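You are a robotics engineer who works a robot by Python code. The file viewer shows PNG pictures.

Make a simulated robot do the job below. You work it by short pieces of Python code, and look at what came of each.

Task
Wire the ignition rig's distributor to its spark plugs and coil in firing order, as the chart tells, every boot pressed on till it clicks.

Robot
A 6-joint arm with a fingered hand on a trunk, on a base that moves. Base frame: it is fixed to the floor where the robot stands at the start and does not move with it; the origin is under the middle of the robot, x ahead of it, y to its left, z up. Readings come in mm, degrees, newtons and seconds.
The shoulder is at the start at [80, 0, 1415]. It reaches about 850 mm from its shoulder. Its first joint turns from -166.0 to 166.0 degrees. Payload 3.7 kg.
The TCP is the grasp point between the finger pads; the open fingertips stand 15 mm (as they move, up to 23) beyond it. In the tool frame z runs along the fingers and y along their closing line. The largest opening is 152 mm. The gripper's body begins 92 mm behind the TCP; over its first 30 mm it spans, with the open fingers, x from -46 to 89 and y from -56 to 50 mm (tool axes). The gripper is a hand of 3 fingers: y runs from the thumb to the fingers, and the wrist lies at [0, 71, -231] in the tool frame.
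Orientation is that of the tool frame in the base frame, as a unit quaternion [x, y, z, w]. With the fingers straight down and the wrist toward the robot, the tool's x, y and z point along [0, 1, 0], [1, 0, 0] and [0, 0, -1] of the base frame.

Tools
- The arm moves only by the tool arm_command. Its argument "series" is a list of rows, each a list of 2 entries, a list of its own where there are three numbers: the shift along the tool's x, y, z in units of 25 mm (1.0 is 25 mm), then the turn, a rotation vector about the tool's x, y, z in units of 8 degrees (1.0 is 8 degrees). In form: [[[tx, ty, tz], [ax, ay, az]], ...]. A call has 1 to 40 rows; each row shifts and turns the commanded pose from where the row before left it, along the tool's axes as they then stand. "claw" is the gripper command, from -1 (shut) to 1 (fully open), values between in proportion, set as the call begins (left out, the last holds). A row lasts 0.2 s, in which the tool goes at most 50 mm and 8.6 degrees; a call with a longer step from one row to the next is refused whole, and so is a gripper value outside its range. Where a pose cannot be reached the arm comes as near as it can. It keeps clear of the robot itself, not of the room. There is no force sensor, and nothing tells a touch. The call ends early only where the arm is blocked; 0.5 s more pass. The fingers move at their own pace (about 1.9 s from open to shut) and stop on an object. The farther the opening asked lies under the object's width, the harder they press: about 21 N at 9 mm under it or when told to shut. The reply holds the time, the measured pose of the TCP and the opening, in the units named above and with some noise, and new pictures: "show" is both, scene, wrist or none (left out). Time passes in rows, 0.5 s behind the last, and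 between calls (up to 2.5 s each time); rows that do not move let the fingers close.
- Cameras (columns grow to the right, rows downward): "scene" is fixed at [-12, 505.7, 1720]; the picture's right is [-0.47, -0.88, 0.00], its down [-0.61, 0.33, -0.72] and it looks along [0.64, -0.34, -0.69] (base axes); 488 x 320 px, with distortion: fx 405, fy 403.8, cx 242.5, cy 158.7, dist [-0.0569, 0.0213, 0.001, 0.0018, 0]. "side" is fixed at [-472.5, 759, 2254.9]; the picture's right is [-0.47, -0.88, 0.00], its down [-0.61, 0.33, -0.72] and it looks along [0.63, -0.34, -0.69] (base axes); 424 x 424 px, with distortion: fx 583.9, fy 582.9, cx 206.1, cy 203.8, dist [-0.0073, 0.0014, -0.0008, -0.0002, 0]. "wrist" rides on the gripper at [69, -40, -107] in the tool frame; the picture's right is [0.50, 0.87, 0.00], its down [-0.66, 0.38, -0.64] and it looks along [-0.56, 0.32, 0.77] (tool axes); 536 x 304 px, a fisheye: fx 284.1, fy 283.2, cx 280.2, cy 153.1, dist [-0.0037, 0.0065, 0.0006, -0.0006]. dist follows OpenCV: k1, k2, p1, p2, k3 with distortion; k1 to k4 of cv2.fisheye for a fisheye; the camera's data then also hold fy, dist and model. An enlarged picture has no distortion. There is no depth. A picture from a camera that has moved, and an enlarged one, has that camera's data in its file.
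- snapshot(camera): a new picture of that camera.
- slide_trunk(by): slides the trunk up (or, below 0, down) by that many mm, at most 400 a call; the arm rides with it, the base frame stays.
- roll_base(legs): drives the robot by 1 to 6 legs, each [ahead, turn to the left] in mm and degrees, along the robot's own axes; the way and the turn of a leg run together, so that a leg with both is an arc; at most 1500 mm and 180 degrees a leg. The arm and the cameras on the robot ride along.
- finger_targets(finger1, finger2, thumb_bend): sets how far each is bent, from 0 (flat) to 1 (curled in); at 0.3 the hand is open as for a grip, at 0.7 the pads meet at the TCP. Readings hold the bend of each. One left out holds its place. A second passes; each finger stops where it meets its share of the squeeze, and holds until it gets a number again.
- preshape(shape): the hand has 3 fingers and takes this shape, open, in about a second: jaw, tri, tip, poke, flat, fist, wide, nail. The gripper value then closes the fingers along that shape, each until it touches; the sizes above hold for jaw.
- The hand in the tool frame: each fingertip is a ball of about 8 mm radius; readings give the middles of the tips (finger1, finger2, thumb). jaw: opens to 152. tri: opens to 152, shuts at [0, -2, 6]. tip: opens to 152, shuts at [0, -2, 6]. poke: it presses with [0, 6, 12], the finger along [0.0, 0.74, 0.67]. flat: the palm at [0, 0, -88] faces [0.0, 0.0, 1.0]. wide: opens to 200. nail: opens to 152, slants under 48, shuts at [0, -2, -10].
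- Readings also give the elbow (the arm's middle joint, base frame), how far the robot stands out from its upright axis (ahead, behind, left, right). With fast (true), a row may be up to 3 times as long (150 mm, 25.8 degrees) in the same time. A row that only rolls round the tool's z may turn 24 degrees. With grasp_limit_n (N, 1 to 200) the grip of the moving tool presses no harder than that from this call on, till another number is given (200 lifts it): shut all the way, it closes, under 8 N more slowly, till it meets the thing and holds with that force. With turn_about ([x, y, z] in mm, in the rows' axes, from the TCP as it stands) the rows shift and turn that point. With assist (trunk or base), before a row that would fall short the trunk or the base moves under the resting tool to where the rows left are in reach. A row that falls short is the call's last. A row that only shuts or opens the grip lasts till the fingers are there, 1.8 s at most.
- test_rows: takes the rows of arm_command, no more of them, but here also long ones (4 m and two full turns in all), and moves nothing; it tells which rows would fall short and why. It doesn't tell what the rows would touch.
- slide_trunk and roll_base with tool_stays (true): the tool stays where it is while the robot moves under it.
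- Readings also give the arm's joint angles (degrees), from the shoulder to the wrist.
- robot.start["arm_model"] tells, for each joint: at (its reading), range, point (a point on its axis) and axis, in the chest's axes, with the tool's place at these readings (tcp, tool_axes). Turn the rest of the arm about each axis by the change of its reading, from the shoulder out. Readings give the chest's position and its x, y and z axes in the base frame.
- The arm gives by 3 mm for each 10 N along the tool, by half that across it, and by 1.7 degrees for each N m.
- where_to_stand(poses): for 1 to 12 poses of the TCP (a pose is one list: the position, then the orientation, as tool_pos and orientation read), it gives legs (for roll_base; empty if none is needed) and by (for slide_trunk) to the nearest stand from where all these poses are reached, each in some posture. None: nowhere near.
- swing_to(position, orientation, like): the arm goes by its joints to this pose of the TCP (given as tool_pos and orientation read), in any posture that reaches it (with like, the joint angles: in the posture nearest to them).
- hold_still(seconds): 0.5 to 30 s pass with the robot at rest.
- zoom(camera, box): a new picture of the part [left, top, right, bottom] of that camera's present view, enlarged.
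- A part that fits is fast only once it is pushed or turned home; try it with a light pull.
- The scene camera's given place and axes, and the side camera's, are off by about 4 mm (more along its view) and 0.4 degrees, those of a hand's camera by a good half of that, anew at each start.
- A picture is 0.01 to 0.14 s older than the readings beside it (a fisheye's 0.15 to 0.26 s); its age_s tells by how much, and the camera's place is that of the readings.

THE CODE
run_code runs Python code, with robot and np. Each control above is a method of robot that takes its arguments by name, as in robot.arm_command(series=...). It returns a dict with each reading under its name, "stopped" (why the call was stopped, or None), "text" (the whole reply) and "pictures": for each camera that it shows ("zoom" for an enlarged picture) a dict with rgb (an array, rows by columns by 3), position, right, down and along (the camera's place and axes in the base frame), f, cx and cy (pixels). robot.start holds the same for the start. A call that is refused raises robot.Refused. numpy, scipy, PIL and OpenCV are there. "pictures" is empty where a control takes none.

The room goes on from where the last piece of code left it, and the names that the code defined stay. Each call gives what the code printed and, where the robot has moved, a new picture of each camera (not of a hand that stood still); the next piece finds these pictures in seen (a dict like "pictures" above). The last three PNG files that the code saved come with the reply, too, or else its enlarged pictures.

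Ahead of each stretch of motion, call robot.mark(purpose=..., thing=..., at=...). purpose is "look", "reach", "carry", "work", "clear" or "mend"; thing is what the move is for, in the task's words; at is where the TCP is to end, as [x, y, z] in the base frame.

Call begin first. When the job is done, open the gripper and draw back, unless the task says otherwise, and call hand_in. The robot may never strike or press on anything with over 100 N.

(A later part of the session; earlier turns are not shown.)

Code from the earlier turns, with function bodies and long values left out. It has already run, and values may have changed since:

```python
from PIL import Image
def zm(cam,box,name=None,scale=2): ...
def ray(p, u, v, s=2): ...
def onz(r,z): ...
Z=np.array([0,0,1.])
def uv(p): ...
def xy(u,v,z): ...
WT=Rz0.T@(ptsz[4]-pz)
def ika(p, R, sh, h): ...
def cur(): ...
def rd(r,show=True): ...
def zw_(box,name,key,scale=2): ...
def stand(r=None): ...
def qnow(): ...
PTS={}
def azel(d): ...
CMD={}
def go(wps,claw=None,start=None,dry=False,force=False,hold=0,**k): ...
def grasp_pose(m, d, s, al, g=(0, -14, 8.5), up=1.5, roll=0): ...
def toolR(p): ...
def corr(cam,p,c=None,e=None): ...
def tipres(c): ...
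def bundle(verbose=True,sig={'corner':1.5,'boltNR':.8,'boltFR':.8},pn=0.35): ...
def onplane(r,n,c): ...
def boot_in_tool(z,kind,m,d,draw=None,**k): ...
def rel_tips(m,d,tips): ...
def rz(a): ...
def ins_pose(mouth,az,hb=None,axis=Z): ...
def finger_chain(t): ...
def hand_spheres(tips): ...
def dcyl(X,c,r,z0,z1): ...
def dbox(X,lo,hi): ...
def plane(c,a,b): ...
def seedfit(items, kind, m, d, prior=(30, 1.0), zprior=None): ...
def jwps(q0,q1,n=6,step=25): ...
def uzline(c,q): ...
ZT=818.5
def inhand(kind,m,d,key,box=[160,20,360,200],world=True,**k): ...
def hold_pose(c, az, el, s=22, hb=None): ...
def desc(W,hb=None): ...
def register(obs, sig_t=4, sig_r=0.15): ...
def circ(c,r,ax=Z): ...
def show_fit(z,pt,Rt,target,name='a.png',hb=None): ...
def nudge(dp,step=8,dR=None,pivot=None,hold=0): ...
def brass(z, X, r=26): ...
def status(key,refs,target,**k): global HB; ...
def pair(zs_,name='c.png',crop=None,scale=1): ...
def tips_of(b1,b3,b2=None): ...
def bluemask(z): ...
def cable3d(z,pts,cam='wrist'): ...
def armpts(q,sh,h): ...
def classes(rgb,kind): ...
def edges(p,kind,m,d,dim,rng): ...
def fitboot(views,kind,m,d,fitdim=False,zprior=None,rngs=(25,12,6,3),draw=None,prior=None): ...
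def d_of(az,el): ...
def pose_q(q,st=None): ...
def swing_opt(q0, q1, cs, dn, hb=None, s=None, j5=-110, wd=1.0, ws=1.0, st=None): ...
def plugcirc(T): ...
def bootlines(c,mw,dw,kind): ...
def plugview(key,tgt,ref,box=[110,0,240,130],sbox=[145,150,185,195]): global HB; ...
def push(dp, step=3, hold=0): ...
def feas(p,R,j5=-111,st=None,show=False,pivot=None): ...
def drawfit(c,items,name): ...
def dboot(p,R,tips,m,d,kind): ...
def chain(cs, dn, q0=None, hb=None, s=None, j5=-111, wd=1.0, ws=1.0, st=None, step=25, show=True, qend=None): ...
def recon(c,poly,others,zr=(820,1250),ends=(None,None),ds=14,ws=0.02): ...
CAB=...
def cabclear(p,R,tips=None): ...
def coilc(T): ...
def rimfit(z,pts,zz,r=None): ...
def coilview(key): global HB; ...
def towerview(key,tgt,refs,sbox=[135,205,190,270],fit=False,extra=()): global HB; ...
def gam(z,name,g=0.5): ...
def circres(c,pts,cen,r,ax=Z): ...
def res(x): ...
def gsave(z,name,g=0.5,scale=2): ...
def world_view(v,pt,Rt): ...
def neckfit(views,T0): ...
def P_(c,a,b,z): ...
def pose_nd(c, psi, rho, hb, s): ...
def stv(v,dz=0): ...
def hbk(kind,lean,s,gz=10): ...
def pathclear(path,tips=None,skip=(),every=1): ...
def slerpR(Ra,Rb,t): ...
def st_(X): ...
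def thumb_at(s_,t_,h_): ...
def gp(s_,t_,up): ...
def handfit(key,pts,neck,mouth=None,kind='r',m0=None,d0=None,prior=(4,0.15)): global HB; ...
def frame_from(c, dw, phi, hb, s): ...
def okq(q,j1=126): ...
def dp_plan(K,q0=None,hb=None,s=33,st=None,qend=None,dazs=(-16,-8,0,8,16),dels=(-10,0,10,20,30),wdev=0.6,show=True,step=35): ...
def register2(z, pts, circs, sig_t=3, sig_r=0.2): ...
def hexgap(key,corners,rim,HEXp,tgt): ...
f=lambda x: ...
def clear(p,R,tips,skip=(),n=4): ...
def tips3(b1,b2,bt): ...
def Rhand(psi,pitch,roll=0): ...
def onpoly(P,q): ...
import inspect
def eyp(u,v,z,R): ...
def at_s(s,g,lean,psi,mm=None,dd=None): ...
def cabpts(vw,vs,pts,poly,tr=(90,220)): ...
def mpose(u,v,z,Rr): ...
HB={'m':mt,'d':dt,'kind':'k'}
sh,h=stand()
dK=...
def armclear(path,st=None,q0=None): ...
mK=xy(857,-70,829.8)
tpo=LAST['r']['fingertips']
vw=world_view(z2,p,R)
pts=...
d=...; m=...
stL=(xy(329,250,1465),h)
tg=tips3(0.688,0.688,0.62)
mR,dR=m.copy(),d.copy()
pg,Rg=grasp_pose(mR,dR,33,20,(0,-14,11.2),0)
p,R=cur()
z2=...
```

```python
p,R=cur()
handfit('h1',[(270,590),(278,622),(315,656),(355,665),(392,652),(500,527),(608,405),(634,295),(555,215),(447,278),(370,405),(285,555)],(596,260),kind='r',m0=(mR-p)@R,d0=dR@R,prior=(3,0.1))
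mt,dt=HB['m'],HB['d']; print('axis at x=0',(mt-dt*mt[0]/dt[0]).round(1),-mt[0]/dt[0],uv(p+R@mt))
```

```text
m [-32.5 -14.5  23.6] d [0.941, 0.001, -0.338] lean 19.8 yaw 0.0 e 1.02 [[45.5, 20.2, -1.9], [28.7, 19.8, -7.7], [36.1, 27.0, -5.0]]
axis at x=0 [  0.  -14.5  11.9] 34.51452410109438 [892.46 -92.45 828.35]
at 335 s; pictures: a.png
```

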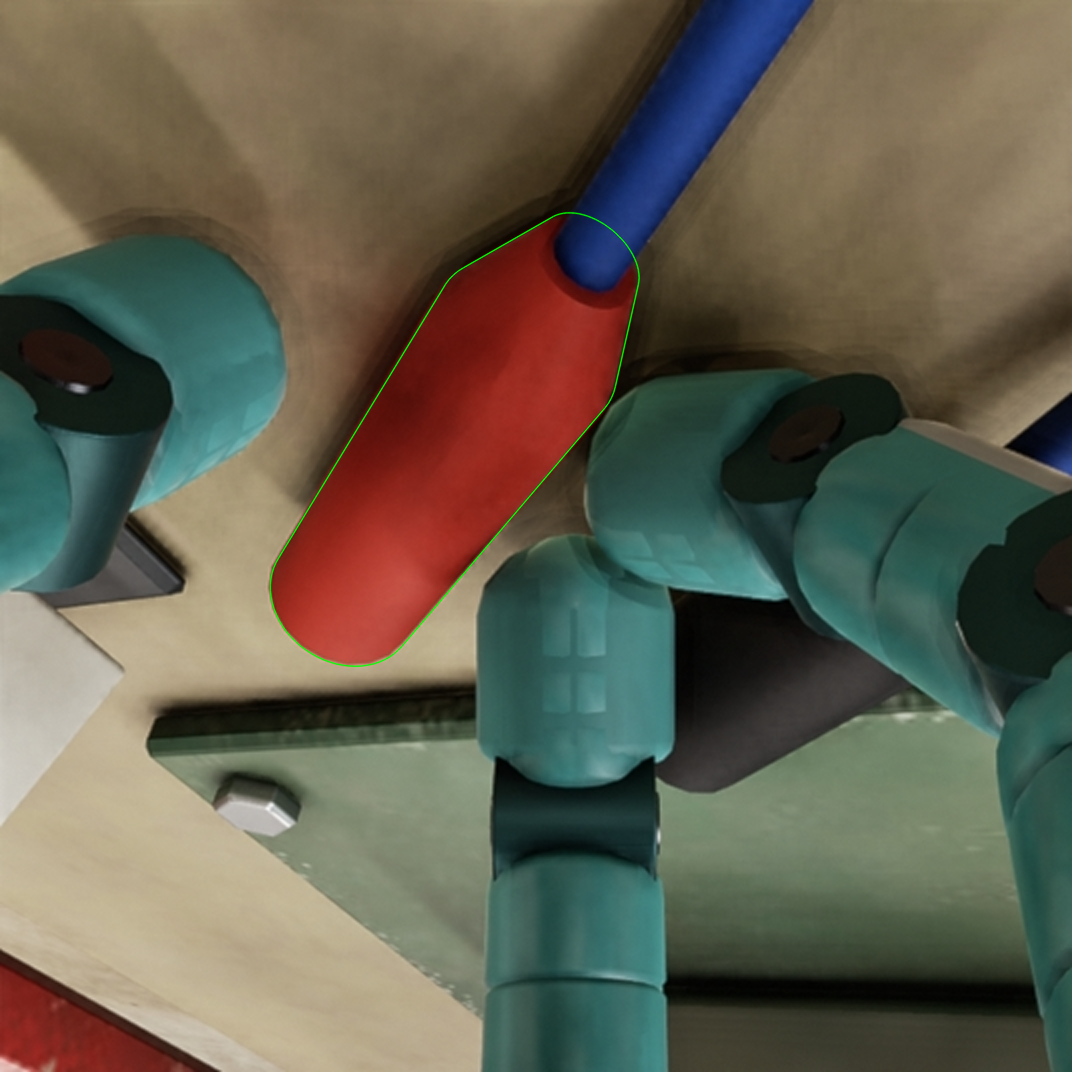

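```python
if push(CMD['R']@np.array([-0.8,-0.5,1.8]),step=3):
    r=rd(robot.finger_targets(thumb_bend=0.76))
    z2=zw_([170,30,370,230],'a.png','h1')
```

```text
rows 1 nan 0 min [ 88.  23.  48. -37. -39. -95.] max [ 88.  23.  50. -37. -39. -94.] end [ 88.  23.  48. -37. -39. -94.] maxstep 1.0
t 335.6 stop None pos [841.7, 188.2, 838.0] uv [ 856.06 -105.05  838.  ] q [87.8, 23.7, 0.0, 48.4, -37.0, -38.9, -94.7] bend [0.7, 0.7, 0.53] tips [[7.5, 4.6, 5.5], [-8.1, 3.7, 6.6], [-0.2, -41.0, 6.7]] w 31.3 chest [395.3, -82.3, 1466.6] base [393.3, -80.9, 111.3]
   err uv [1.15, -0.37, 0.91] rot(tool) [-0.05, -0.02, -0.12]
t 336.9 stop None pos [840.9, 186.4, 839.2] uv [ 854.7  -106.48  839.2 ] q [87.8, 23.6, 0.0, 48.9, -37.0, -39.2, -95.0] bend [0.67, 0.68, 0.66] tips [[11.0, 5.4, 6.6], [-9.3, 4.4, 7.2], [0.7, -23.1, 9.8]] w 16.6 chest [394.1, -82.5, 1466.8] base [393.3, -80.9, 111.3]
at 337 s; pictures: scene, wrist, side, a.png
```

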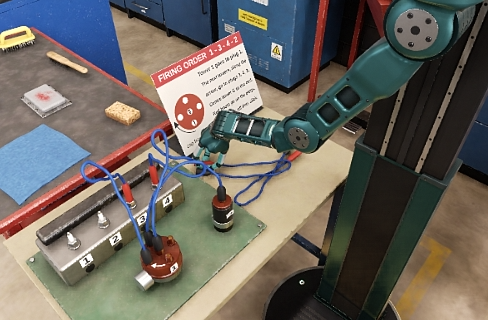

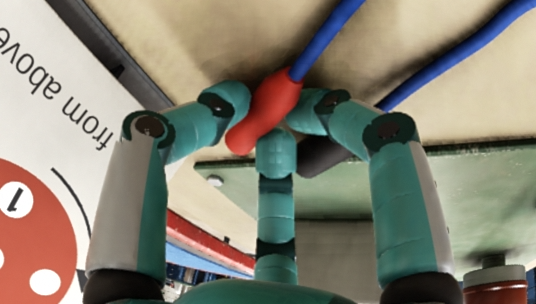

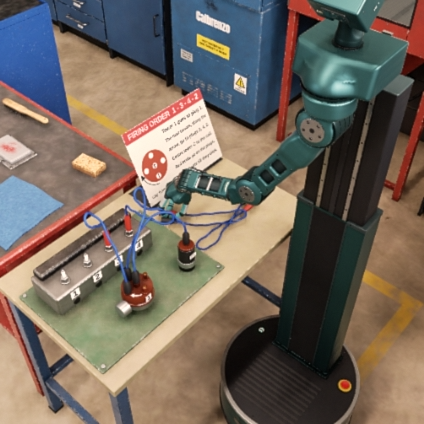

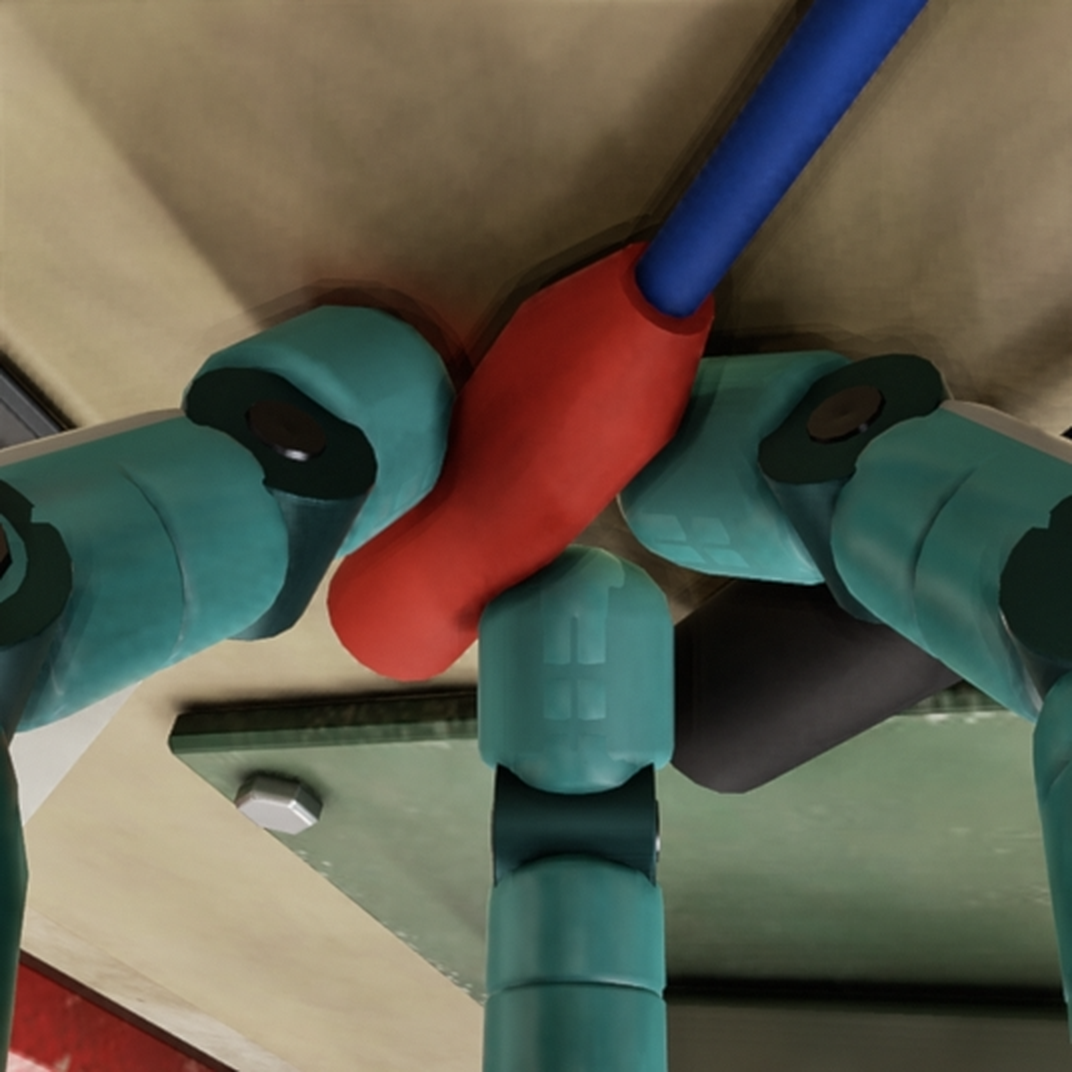

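```python
handfit('h1',[(328,600),(336,640),(372,672),(410,681),(442,673),(676,432),(712,310),(632,243),(528,298)],(675,288),kind='r',prior=(3,0.1))
def dp2(K,q0=None,hb=None,s=33,st=None,qend=None,dazs=(-16,-8,0,8,16),dels=(-10,0,10,20),wdev=0.6,step=35,marg=40,phis=range(-180,180,10),wq=np.ones(6),psi=None):
    hb=hb or HB; st=st or stand(); q0=qnow() if q0 is None else q0; L=[]
    OB=np.concatenate([C[::2] for C in CAB.values()]+[np.linspace(PTS['coil']-Z*100,PTS['coil']+Z*25,8)])
    SP=np.array([[0,0,-125.],[76,-44,-115],[0,30,-180],[0,71,-231],[0,0,-50]]); SR=np.array([50,20,45,55,60])
    for ik,(c,az,el) in enumerate(K):
        c=xy(*c); d0=d_of(az,el); C=[]
        for da in dazs:
            for de in dels:
                dw=d_of(az+da/max(0.3,np.cos(np.radians(el))),np.clip(el+de,-89,89)); dev=np.degrees(np.arccos(np.clip(dw@d0,-1,1)))
                for phi in phis:
                    p,R=frame_from(c,dw,phi,hb,s); X=p+SP@R.T; Y=uv(X)
                    if (Y[:4,2]-SR[:4]).min()<ZT+30: continue
                    cl=(np.linalg.norm(X[:,None]-OB[None],axis=2).min(1)-SR).min()
                    cl=min(cl,np.where((Y[:4,1]<-30)&(Y[:4,2]<1180),(Y[:4,2]-820)*0.12+925-Y[:4,0]-SR[:4],999).min())
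                    if cl<marg: continue
                    for q in ika(p,R,*st):
                        if okq(q): C.append((q,p,R,wdev*dev**2))
        if not C: print('no pose at',uv(c)); return None
        L.append(C)
    A=np.zeros(1); Qp=q0[None]; B=[]
    for C in L:
        Q=np.array([x[0] for x in C]); M=A[:,None]+(((Qp[:,None]-Q[None])*wq)**2).sum(2); B.append(M.argmin(0)); A=M.min(0)+np.array([x[3] for x in C]); Qp=Q
    if qend is not None: A=A+(((Qp-qend)*wq)**2).sum(1)
    j=[int(A.argmin())]
    for b in B[:0:-1]: j.append(int(b[j[-1]]))
    W=[];Qs=[]
    for C,i in zip(L,j[::-1]):
        q,p,R,_=C[i]; W.append((p,R,step)); Qs.append(q)
        print(q.round(),uv(p+R@(hb['m']+hb['d']*s)).round(),azel(R@hb['d']),'z',azel(R[:,2]),'y',azel(R[:,1]),'wrist',uv(p+R@WT).round())
    print('cost',round(A.min())); return W,np.array(Qs)
K=[((855,-122,868),-141,-8),((828,-150,940),-141,-30),((790,-185,1030),-141,-55),((740,-210,1130),-141,-75),((690,-210,1240),-141,-88),((640,-190,1350),-141,-89),((595,-160,1470),-141,-89)]
W,Q=dp2(K)
```

```text
m [-31.1  -7.8  23.1] d [0.941, 0.004, -0.339] lean 19.8 yaw 0.3 e 0.9 [[45.2, 13.1, -1.2], [25.9, 14.2, -7.6], [34.3, 15.6, -1.7]]
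[ 84.  13.  68. -52. -46. -78.] [ 855. -122.  868.] (-149.1, -8.0) z (11.6, -60.5) y (119.7, -10.0) wrist [ 700.  -79. 1065.]
[ 78.   2.  87. -67. -59. -60.] [ 828. -150.  940.] (-159.5, -20.0) z (-6.9, -45.6) y (103.6, -18.9) wrist [ 642.  -58. 1088.]
[ 72.  -4.  99. -83. -76. -45.] [ 790. -185. 1030.] (-168.9, -35.0) z (-21.2, -28.2) y (82.9, -24.4) wrist [ 600.  -37. 1112.]
[ 69. -12. 111. -97. -84. -31.] [ 740. -210. 1130.] (-167.7, -55.0) z (-25.3, -7.8) y (67.8, -21.9) wrist [ 550.  -40. 1134.]
[  61.  -11.  124. -109.  -97.  -36.] [ 690. -210. 1240.] (-167.7, -68.0) z (-34.0, 5.1) y (54.4, -16.9) wrist [ 533.  -14. 1196.]
[  55.   -7.  131. -128.  -99.  -37.] [ 640. -190. 1350.] (-114.3, -79.0) z (-40.2, 23.2) y (45.3, -10.6) wrist [ 524.    8. 1240.]
[  53.    4.  136. -149.  -87.  -48.] [ 595. -160. 1470.] (-87.7, -69.0) z (-51.3, 37.5) y (30.5, -10.5) wrist [ 541.   29. 1308.]
cost 7417
at 337 s; pictures: a.png
```

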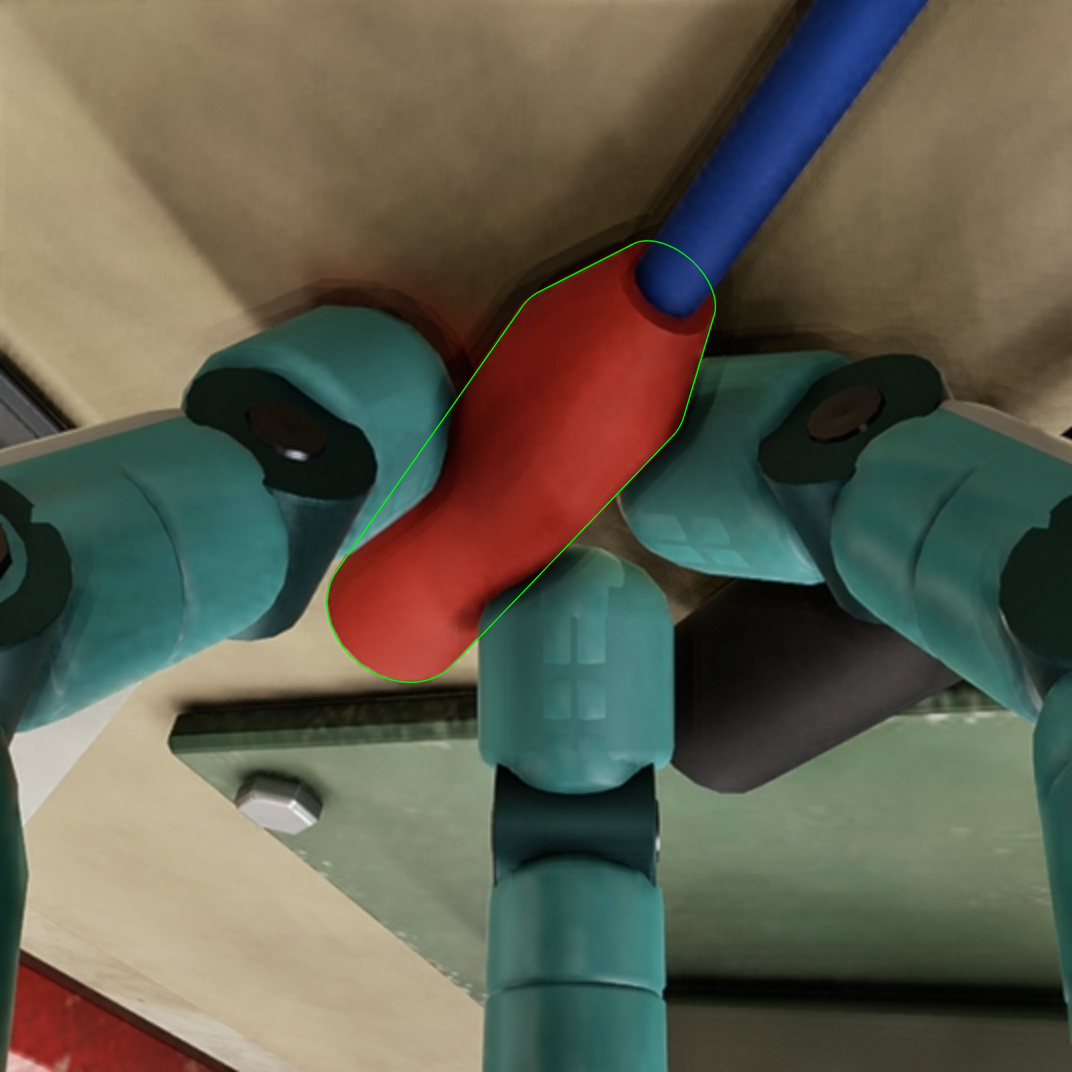

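```python
W,Q=dp2(K,wdev=1.5,dels=(-10,0,10))
p,R=cur(); W1=[(p+Z*12,R,10)]+[(a,b,30) for a,b,_ in W[:4]]
path=go(W1,dry=True); print(pathclear(path[2:])); print(armclear(path))
```

```text
[ 84.  13.  68. -52. -46. -78.] [ 855. -122.  868.] (-149.1, -8.0) z (11.6, -60.5) y (119.7, -10.0) wrist [ 700.  -79. 1065.]
[ 78.   0.  83. -81. -53. -53.] [ 828. -150.  940.] (-150.2, -20.0) z (-8.4, -40.5) y (108.8, -28.2) wrist [ 623.  -58. 1060.]
[ 75.  -9.  92. -98. -66. -22.] [ 790. -185. 1030.] (-154.9, -45.0) z (-13.8, -15.6) y (84.5, -27.3) wrist [ 570.  -60. 1060.]
[  69.  -12.  105. -100.  -86.  -15.] [ 740. -210. 1130.] (-167.7, -65.0) z (-24.9, 0.2) y (65.1, -16.0) wrist [ 552.  -40. 1108.]
[  62.  -10.  119. -110. -100.  -23.] [ 690. -210. 1240.] (-167.7, -78.0) z (-35.1, 11.9) y (52.9, -9.4) wrist [ 543.  -12. 1177.]
[  53.    0.  130. -127. -106.  -39.] [ 640. -190. 1350.] (-167.7, -89.0) z (-47.4, 19.3) y (42.2, -1.1) wrist [ 543.   31. 1268.]
[  49.   12.  136. -147.  -90.  -56.] [ 595. -160. 1470.] (-87.7, -79.0) z (-55.1, 29.3) y (31.7, -5.7) wrist [ 540.   54. 1344.]
cost 9092
rows 15 nan 0 min [  69.  -12.   49. -100.  -86.  -98.] max [ 88.  23. 105. -35. -39. -15.] end [  69.  -12.  105. -100.  -86.  -15.] maxstep 9.0
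[('table', (22.5, 0)), ('chart', (41.7, 0)), ('board', (42.5, 0)), ('cab_b', (44, 3)), ('coil', (54.9, 5)), ('cab_e', (61, 4)), ('can', (85.5, 5))]
[('coil', (39, 7)), ('b', (50, 5)), ('e', (68, 6)), ('chart', (152, 0))]
at 337 s; pictures: scene, wrist, side
```

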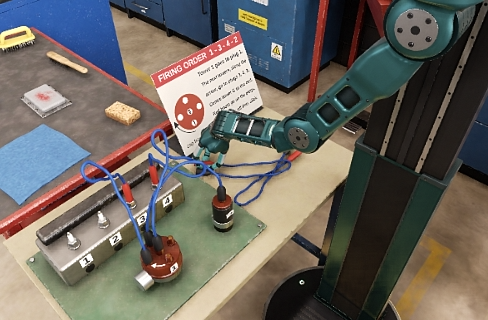

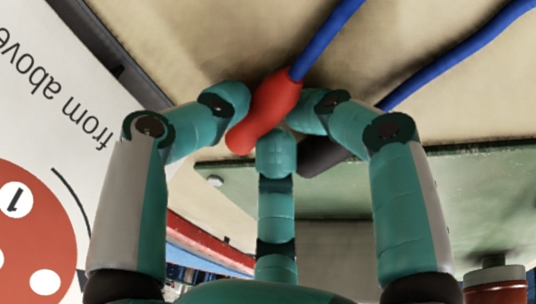

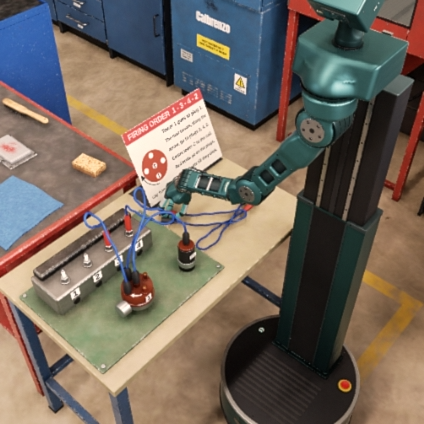

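```python
robot.mark(purpose='carry',thing="lead 2 by its red boot, to plug 2",at=W[-1][0].round().tolist())
if go(W1):
    z2=zw_([170,30,370,230],'a.png','h1'); zs=zm('side',[140,110,300,270],'b.png'); zc=zm('scene',[180,60,340,220],'c.png')
```

```text
rows 15 nan 0 min [  69.  -12.   49. -100.  -86.  -98.] max [ 88.  23. 105. -35. -39. -15.] end [  69.  -12.  105. -100.  -86.  -15.] maxstep 9.0
t 340.2 stop None pos [754.5, 61.1, 1124.3] uv [ 731.28 -195.54 1124.3 ] q [68.0, -11.7, 0.0, 105.0, -100.1, -87.3, -15.3] bend [0.68, 0.68, 0.66] tips [[10.1, 5.8, 6.1], [-9.3, 4.4, 7.2], [0.7, -23.1, 9.8]] w 15.6 chest [395.7, -81.5, 1466.5] base [393.3, -80.9, 111.3]
   err uv [-1.04, 2.8, -3.52] rot(tool) [0.05, 0.19, 0.08]
at 341 s; pictures: scene, wrist, side, a.png, b.png, c.png
```

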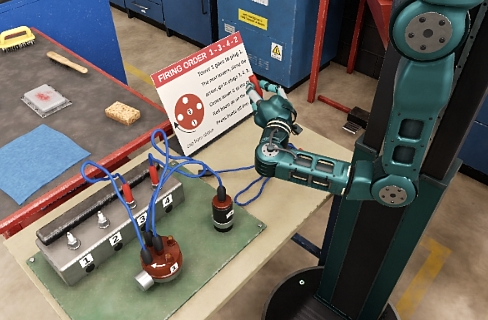

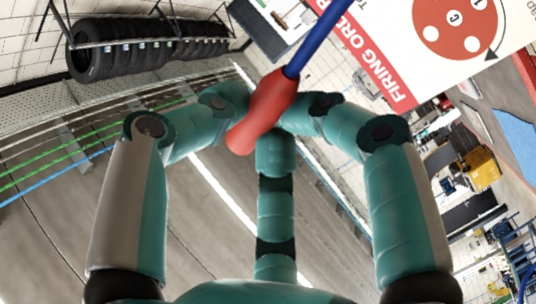

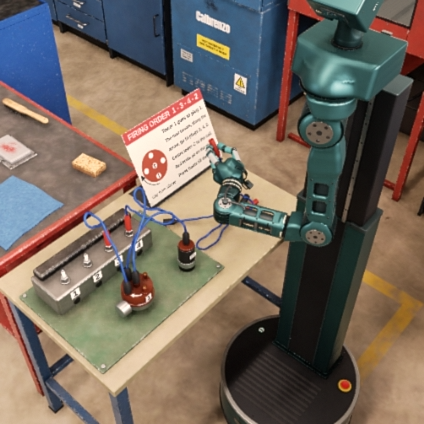

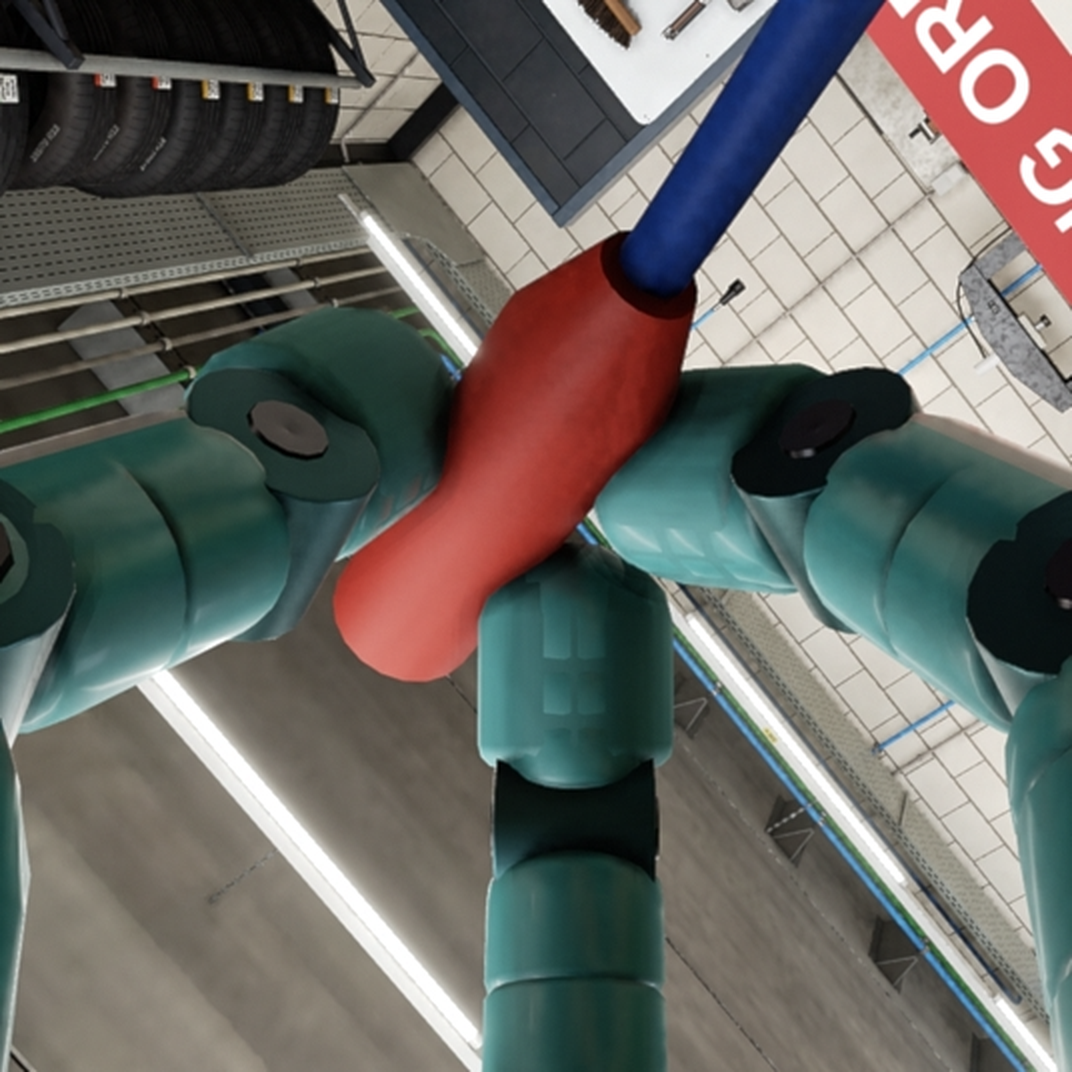

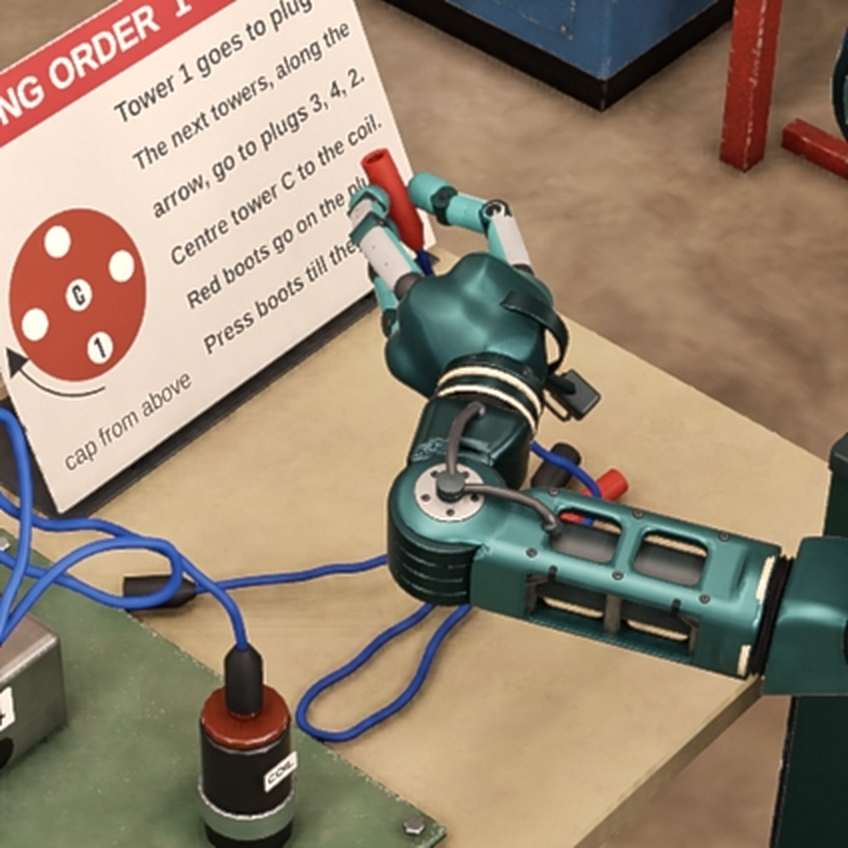

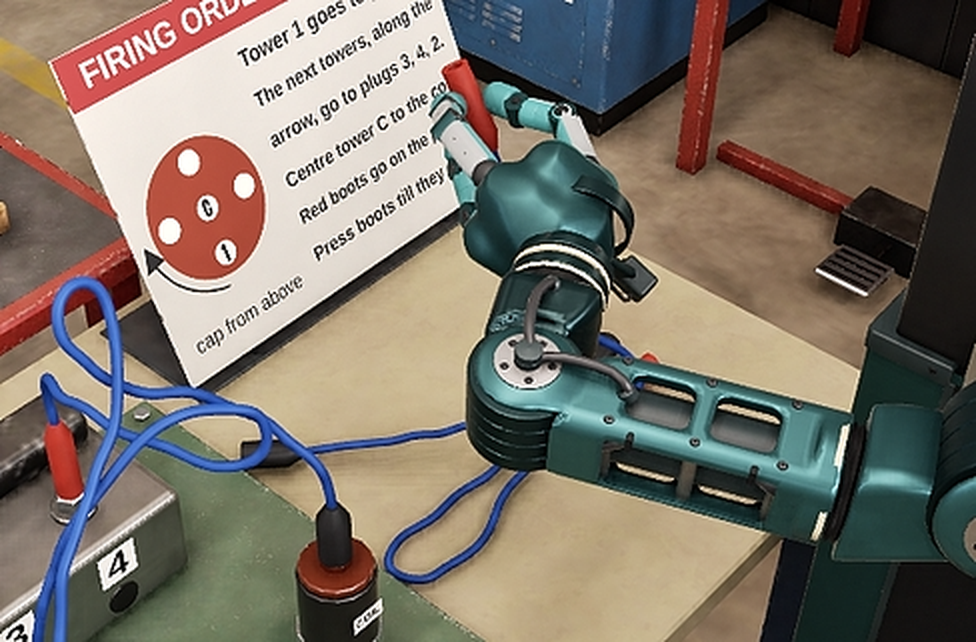

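```python
W2=[(a,b,30) for a,b,_ in W[4:]]
path=go(W2,dry=True); print(pathclear(path)); print(armclear(path))
if go(W2):
    z2=zw_([170,30,370,230],'a.png','h1'); zs=zm('side',[110,60,320,270],'b.png'); zc=zm('scene',[130,0,370,240],'c.png')
```

```text
rows 13 nan 0 min [  49.  -12.  105. -148. -106.  -56.] max [  68.   12.  137. -100.  -87.  -15.] end [  49.   12.  137. -148.  -90.  -56.] maxstep 5.0
[('chart', (44.0, 0)), ('cab_e', (97, 0)), ('cab_b', (108, 0)), ('coil', (109.6, 0)), ('can', (139.2, 0)), ('board', (225.4, 0)), ('table', (226.8, 0))]
[('coil', (93, 0)), ('e', (104, 0)), ('b', (115, 0)), ('table', (231, 0))]
rows 13 nan 0 min [  49.  -12.  105. -148. -106.  -56.] max [  68.   12.  137. -100.  -87.  -15.] end [  49.   12.  137. -148.  -90.  -56.] maxstep 5.0
t 344.2 stop None pos [614.3, 59.5, 1459.8] uv [ 598.67 -150.02 1459.8 ] q [49.8, 11.7, 0.0, 136.3, -147.0, -90.6, -56.0] bend [0.69, 0.68, 0.66] tips [[10.1, 5.8, 6.1], [-9.3, 4.4, 7.2], [-0.4, -22.3, 9.8]] w 15.2 chest [396.0, -81.0, 1466.5] base [393.3, -80.9, 111.3]
   err uv [3.12, -2.5, -3.61] rot(tool) [0.1, 0.13, -0.09]
at 347 s; pictures: scene, wrist, side, a.png, b.png, c.png
```

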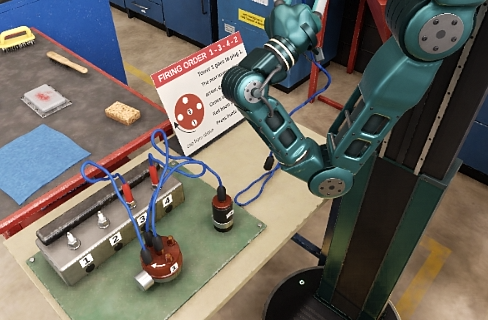

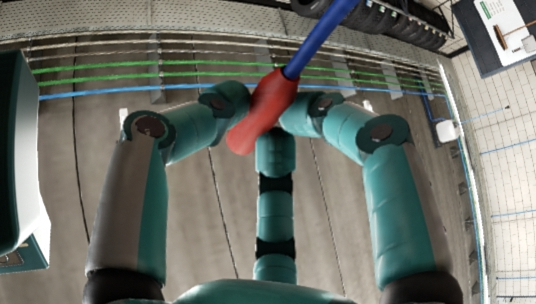

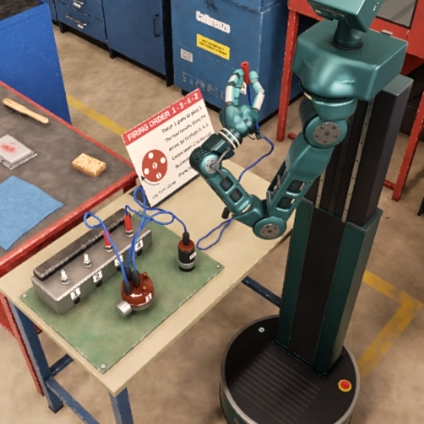

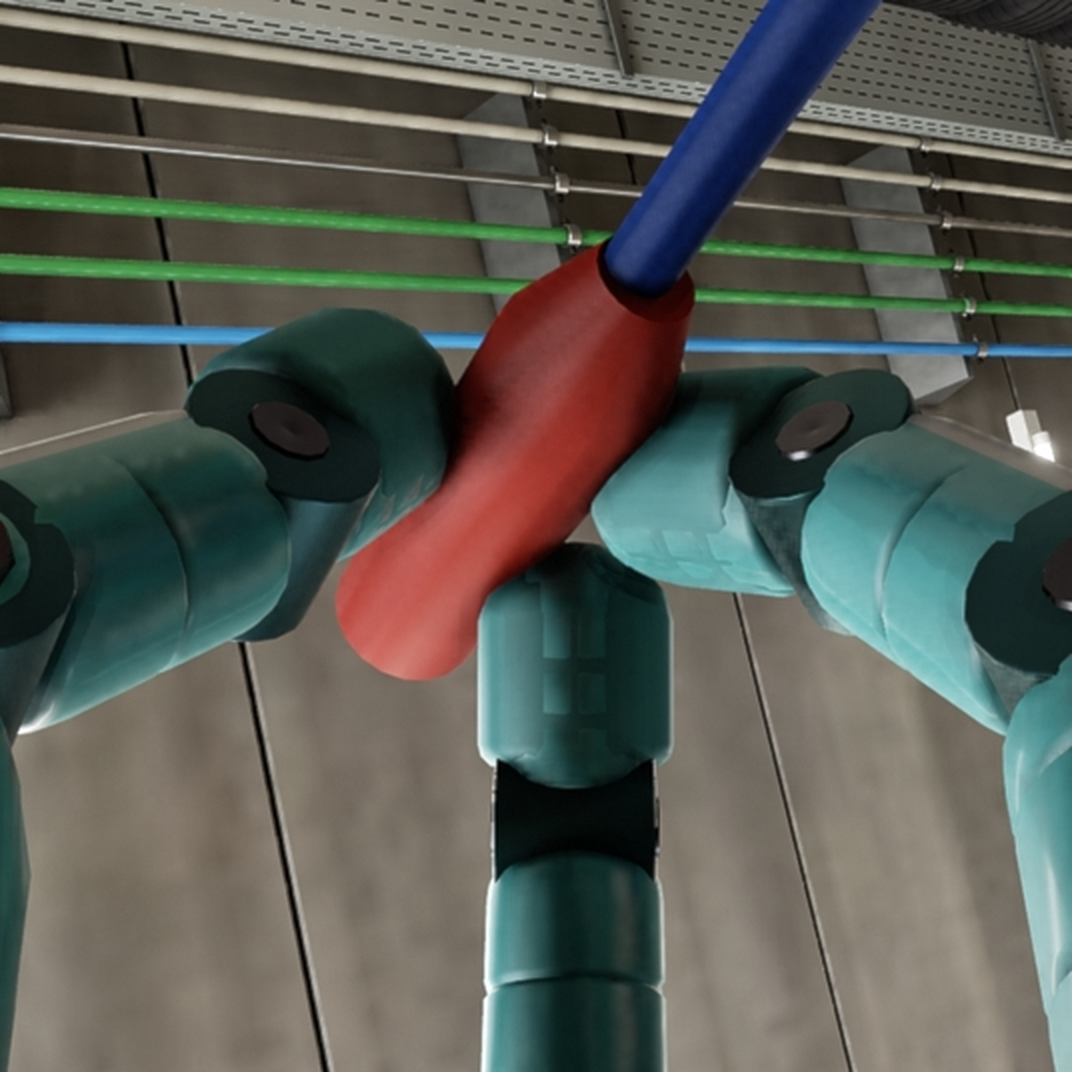

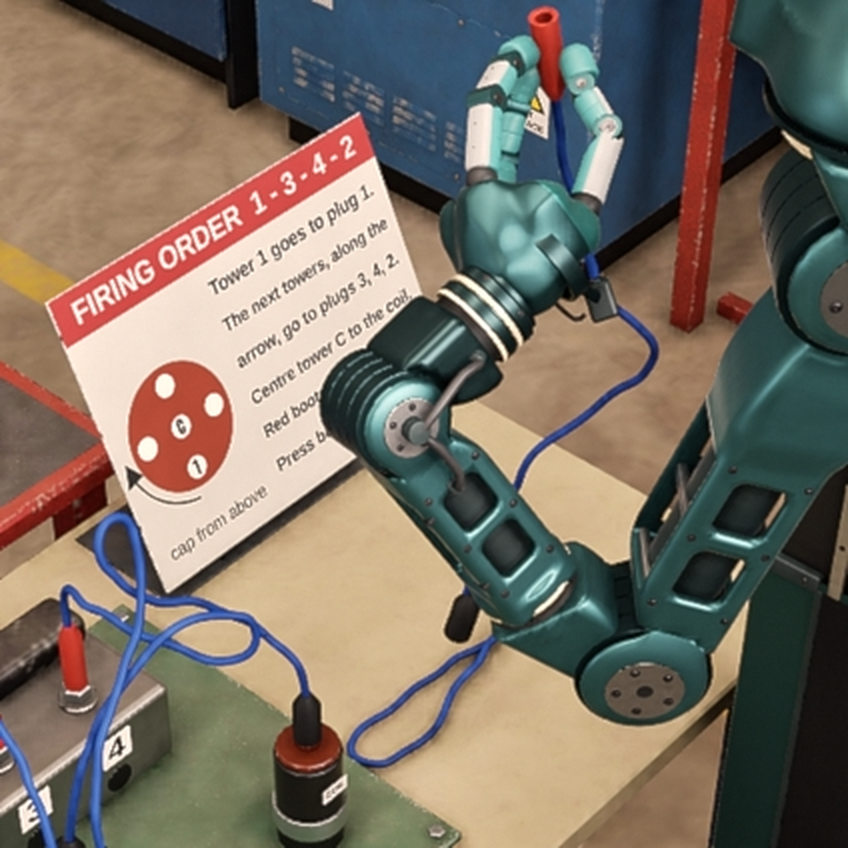

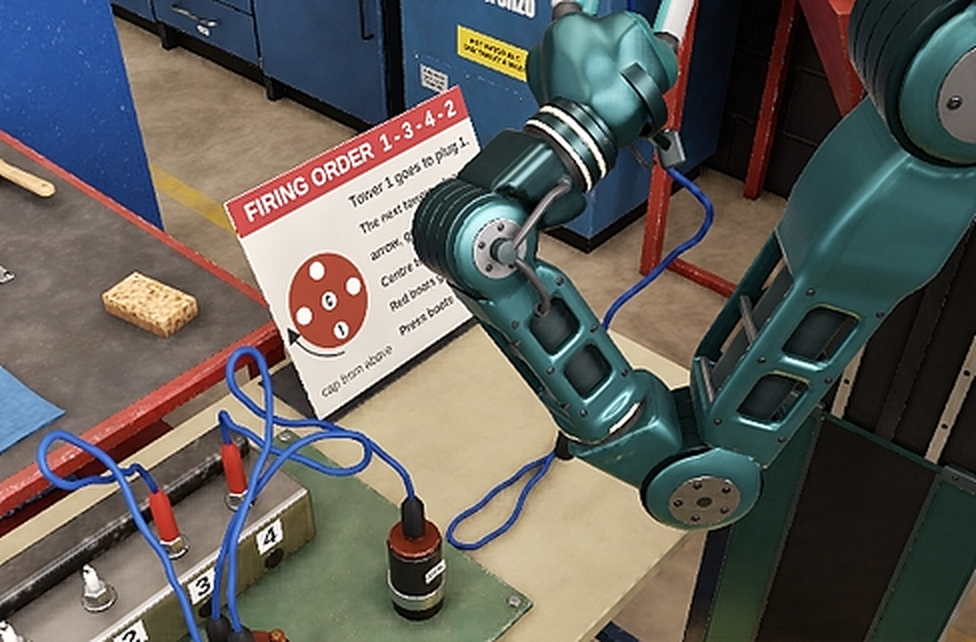

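```python
vS=corr('side',zs); vC=corr('scene',zc)
for z_ in (900,950,1000,1050): print(z_,P_(vS,456,638,z_),P_(vC,562,456,z_))
out=[]
for i in range(4):
    a=zm('side',[200,120,290,240],None); b=zm('scene',[245,50,345,190],None); out.append((a,b))
im=np.concatenate([np.asarray(a['rgb']) for a,b in out],1); Image.fromarray(im.astype(np.uint8)).save('a.png')
im=np.concatenate([np.asarray(b['rgb']) for a,b in out],1); Image.fromarray(im.astype(np.uint8)).save('b.png'); print(im.shape,out[0][0]['rgb'].shape)
```

```text
900 [ 663.54 -164.4   900.  ] [ 634.63 -186.56  900.  ]
950 [ 631.95 -126.03  950.  ] [ 605.68 -145.97  950.  ]
1000 [ 600.37  -87.67 1000.  ] [ 576.73 -105.38 1000.  ]
1050 [ 568.78  -49.3  1050.  ] [ 547.78  -64.79 1050.  ]
(321, 1952, 3) (424, 424, 3)
at 348 s; pictures: a.png, b.png
```

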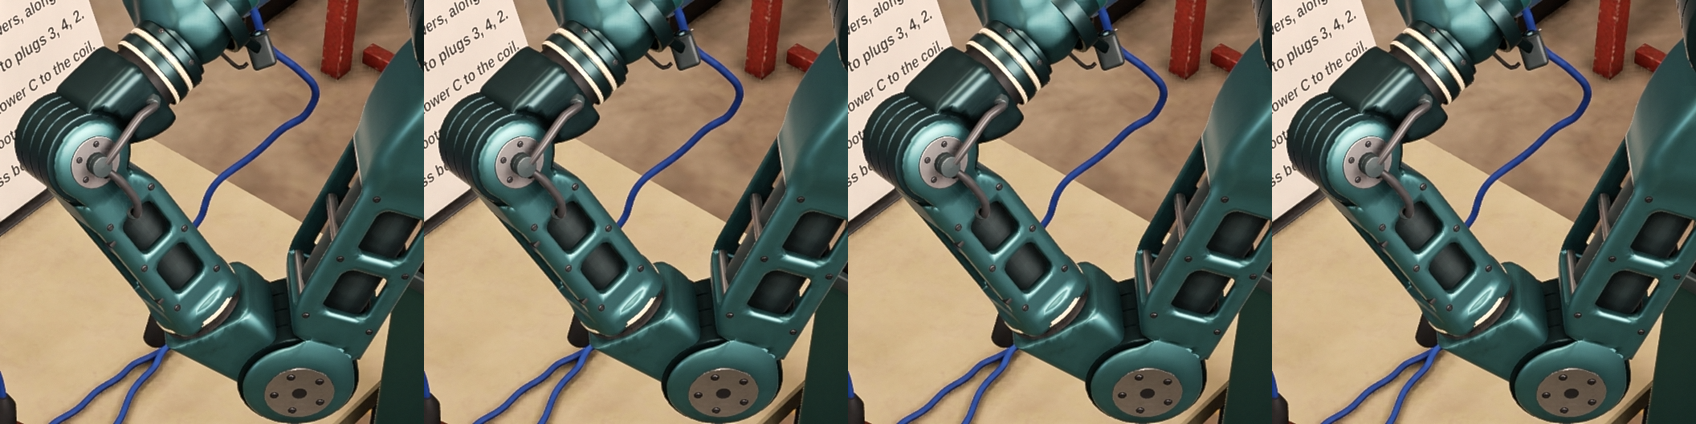

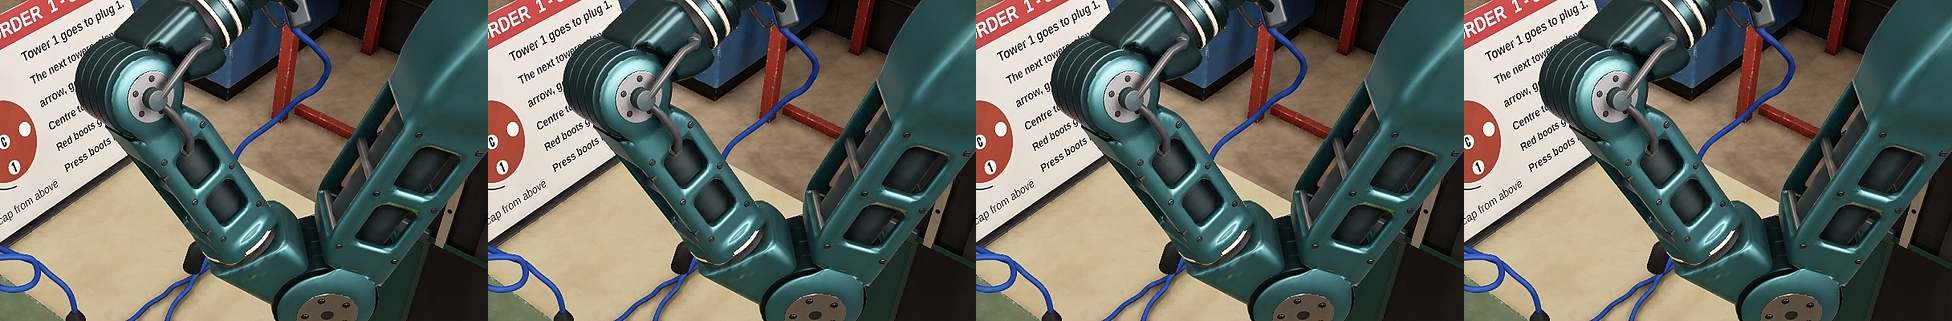

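```python
a,b=out[-1]; va,vb_=corr('side',a),corr('scene',b)
for z_ in (900,930,960,990,1020): print(z_,uv(onz(ray(va,154,343,1),z_)),uv(onz(ray(vb_,190,272,1),z_)))
for n,pa,pb in [('kink',(314,92),(325,62)),('low',(212,190),(246,138))]:
    for z_ in (1050,1100,1150,1200,1250): print(n,z_,uv(onz(ray(va,*pa,1),z_)).round(),uv(onz(ray(vb_,*pb,1),z_)).round())
```

```text
900 [ 652.18 -179.79  900.  ] [ 651.56 -179.06  900.  ]
930 [ 633.48 -156.43  930.  ] [ 633.57 -154.98  930.  ]
960 [ 614.78 -133.07  960.  ] [ 615.58 -130.9   960.  ]
990 [ 596.08 -109.7   990.  ] [ 597.59 -106.82  990.  ]
1020 [ 577.37  -86.34 1020.  ] [ 579.6   -82.74 1020.  ]
kink 1050 [ 662. -417. 1050.] [ 680. -487. 1050.]
kink 1100 [ 626. -364. 1100.] [ 641. -415. 1100.]
kink 1150 [ 591. -310. 1150.] [ 602. -343. 1150.]
kink 1200 [ 555. -256. 1200.] [ 563. -271. 1200.]
kink 1250 [ 520. -203. 1250.] [ 525. -199. 1250.]
low 1050 [ 644. -244. 1050.] [ 657. -281. 1050.]
low 1100 [ 610. -198. 1100.] [ 620. -224. 1100.]
low 1150 [ 575. -151. 1150.] [ 582. -167. 1150.]
low 1200 [ 540. -105. 1200.] [ 545. -111. 1200.]
low 1250 [ 505.  -58. 1250.] [ 508.  -54. 1250.]
at 348 s; pictures: none, as the robot has not moved
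```

```python
handfit('h1',[(336,600),(344,638),(378,671),(415,680),(446,672),(668,405),(693,290),(608,240),(514,292)],(648,268),kind='r',prior=(1.5,0.1))
stL=(xy(333,250,1466),h)
pe,Re=ins_pose(PTS['P2']+Z*30,-80); qe=[q for q in ika(pe,Re,*stL) if q[4]<0][0]; print('end',qe.round())
K=[((555,300,1490),170,-89),((575,375,1420),170,-89),((595,405,1340),170,-85),((660,395,1270),170,-62),((730,372,1195),168,-28),((790,342,1135),165,10),((822,300,1085),160,50)]
W,Q=dp2(K,st=stL,qend=qe,wdev=1.0,dels=(-10,0,10),marg=25)
```

```text
m [-32.1  -6.5  25. ] d [0.943, -0.039, -0.332] lean 19.4 yaw -2.4 e 0.96 [[45.5, 14.6, -3.8], [27.0, 15.1, -9.2], [35.5, 14.9, -3.8]]
end [  61.   29.   51.  -80.  -68. -159.]
[  26.   25.  136. -155.  -93.  -68.] [ 555.  300. 1490.] (-136.7, -89.0) z (-46.3, 19.4) y (44.1, 1.2) wrist [ 452.  521. 1410.]
[  12.   13.  134. -141. -103.  -56.] [ 575.  375. 1420.] (170.0, -89.0) z (-19.9, 18.4) y (70.7, 2.1) wrist [ 383.  528. 1345.]
[   7.    3.  139. -124. -107.  -58.] [ 595.  405. 1340.] (-163.3, -75.0) z (-2.2, 5.2) y (87.5, -2.7) wrist [ 355.  493. 1313.]
[  23.    3.  136. -104. -108.  -57.] [ 660.  395. 1270.] (-173.0, -62.0) z (-2.5, -8.2) y (87.8, -2.4) wrist [ 421.  484. 1301.]
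[  43.   10.  130.  -82. -109.  -74.] [ 730.  372. 1195.] (-173.9, -38.0) z (-5.0, -31.8) y (88.7, -5.9) wrist [ 524.  468. 1315.]
[  51.   41.   43. -103. -111.  -99.] [ 790.  342. 1135.] (-178.8, 20.0) z (-75.9, -24.6) y (129.8, -63.0) wrist [ 712.  585. 1167.]
[  56.   38.   41.  -94.  -88. -129.] [ 822.  300. 1085.] (-175.1, 60.0) z (-83.6, -21.7) y (172.2, -31.6) wrist [ 730.  535. 1135.]
cost 18226
at 348 s; pictures: a.png
```

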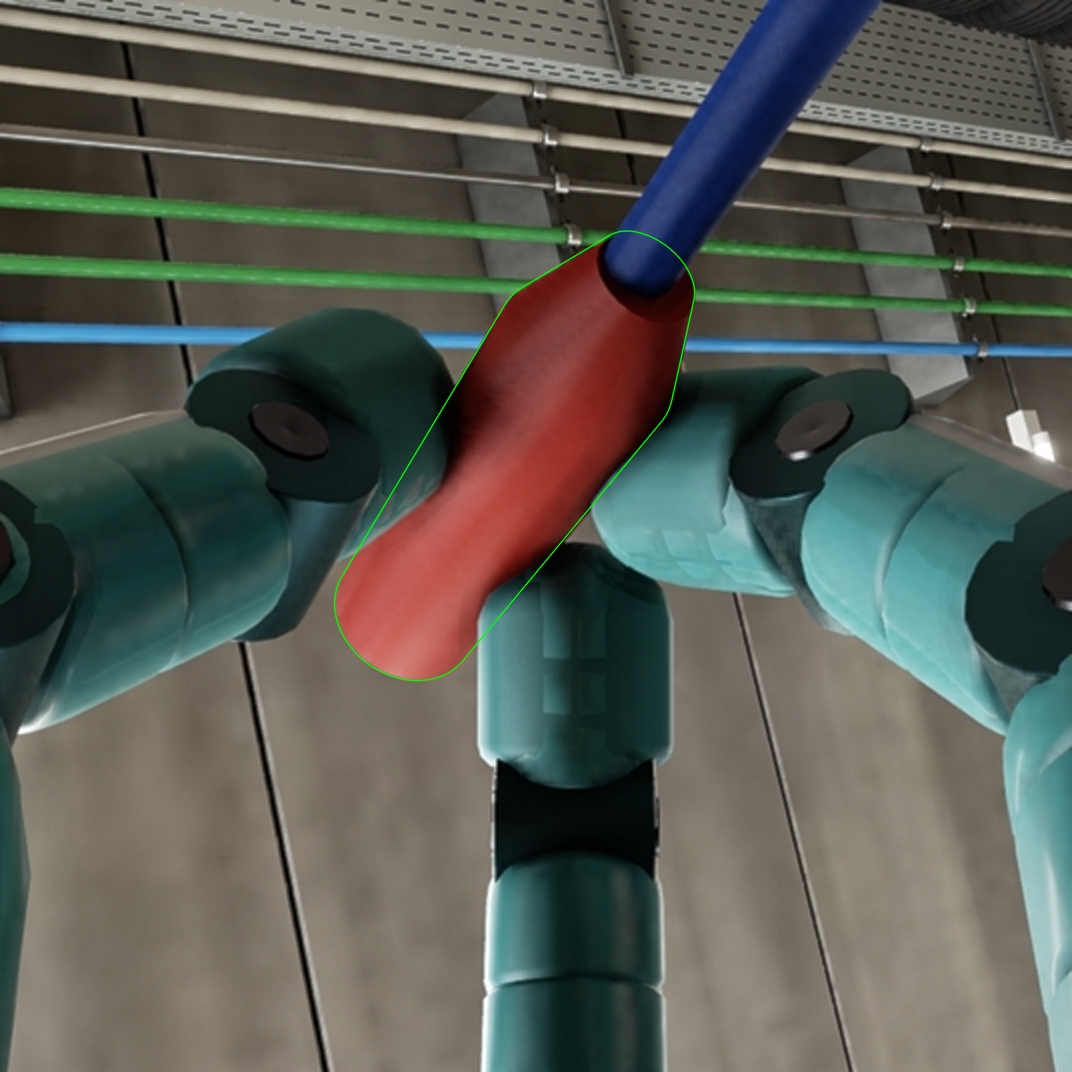

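```python
src=inspect.getsource(dp2).replace("if (Y[:4,2]-SR[:4]).min()<ZT+30: continue","if (Y[:4,2]-SR[:4]).min()<ZT+30: continue\n                    if psi is not None and not psi[ik][0]<=azel(R[:,2])[0]<=psi[ik][1]: continue")
exec(src)
K=[((555,290,1490),-150,-89),((585,350,1410),-150,-85),((620,375,1325),-150,-72),((690,360,1250),-155,-48),((755,335,1185),-158,-15),((805,305,1125),-160,22),((828,278,1075),-165,58)]
W,Q=dp2(K,st=stL,qend=qe,wdev=0.6,dels=(-10,0,10),dazs=(-10,0,10,20),marg=25,psi=[(-100,-30),(-100,-25),(-100,-25),(-100,-35),(-100,-45),(-100,-55),(-100,-60)],phis=range(-180,180,5))
```

```text
[  32.   18.  134. -157.  -92.  -62.] [ 555.  290. 1490.] (-83.3, -79.0) z (-50.7, 28.8) y (37.4, -3.4) wrist [ 482.  503. 1367.]
[  24.   12.  123. -150. -104.  -61.] [ 585.  350. 1410.] (-116.7, -75.0) z (-36.0, 22.6) y (48.8, -12.3) wrist [ 453.  540. 1299.]
[  22.   10.  117. -137. -111.  -69.] [ 620.  375. 1325.] (-150.0, -62.0) z (-29.3, 6.1) y (58.1, -22.8) wrist [ 446.  555. 1268.]
[  35.   12.  100. -128. -109.  -76.] [ 690.  360. 1250.] (-155.0, -38.0) z (-37.6, -2.9) y (55.3, -45.4) wrist [ 527.  554. 1206.]
[  46.   23.   84. -113. -105.  -97.] [ 755.  335. 1185.] (-168.4, -5.0) z (-55.2, -21.6) y (86.6, -63.3) wrist [ 627.  557. 1205.]
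[  54.   31.   63. -101.  -95. -117.] [ 805.  305. 1125.] (-170.8, 32.0) z (-73.7, -26.7) y (151.7, -54.4) wrist [ 703.  536. 1171.]
[  59.   31.   57.  -88.  -79. -144.] [ 828.  278. 1075.] (-165.0, 68.0) z (-81.4, -23.5) y (177.8, -23.3) wrist [ 722.  502. 1142.]
cost 6434
at 348 s; pictures: none, as the robot has not moved
```

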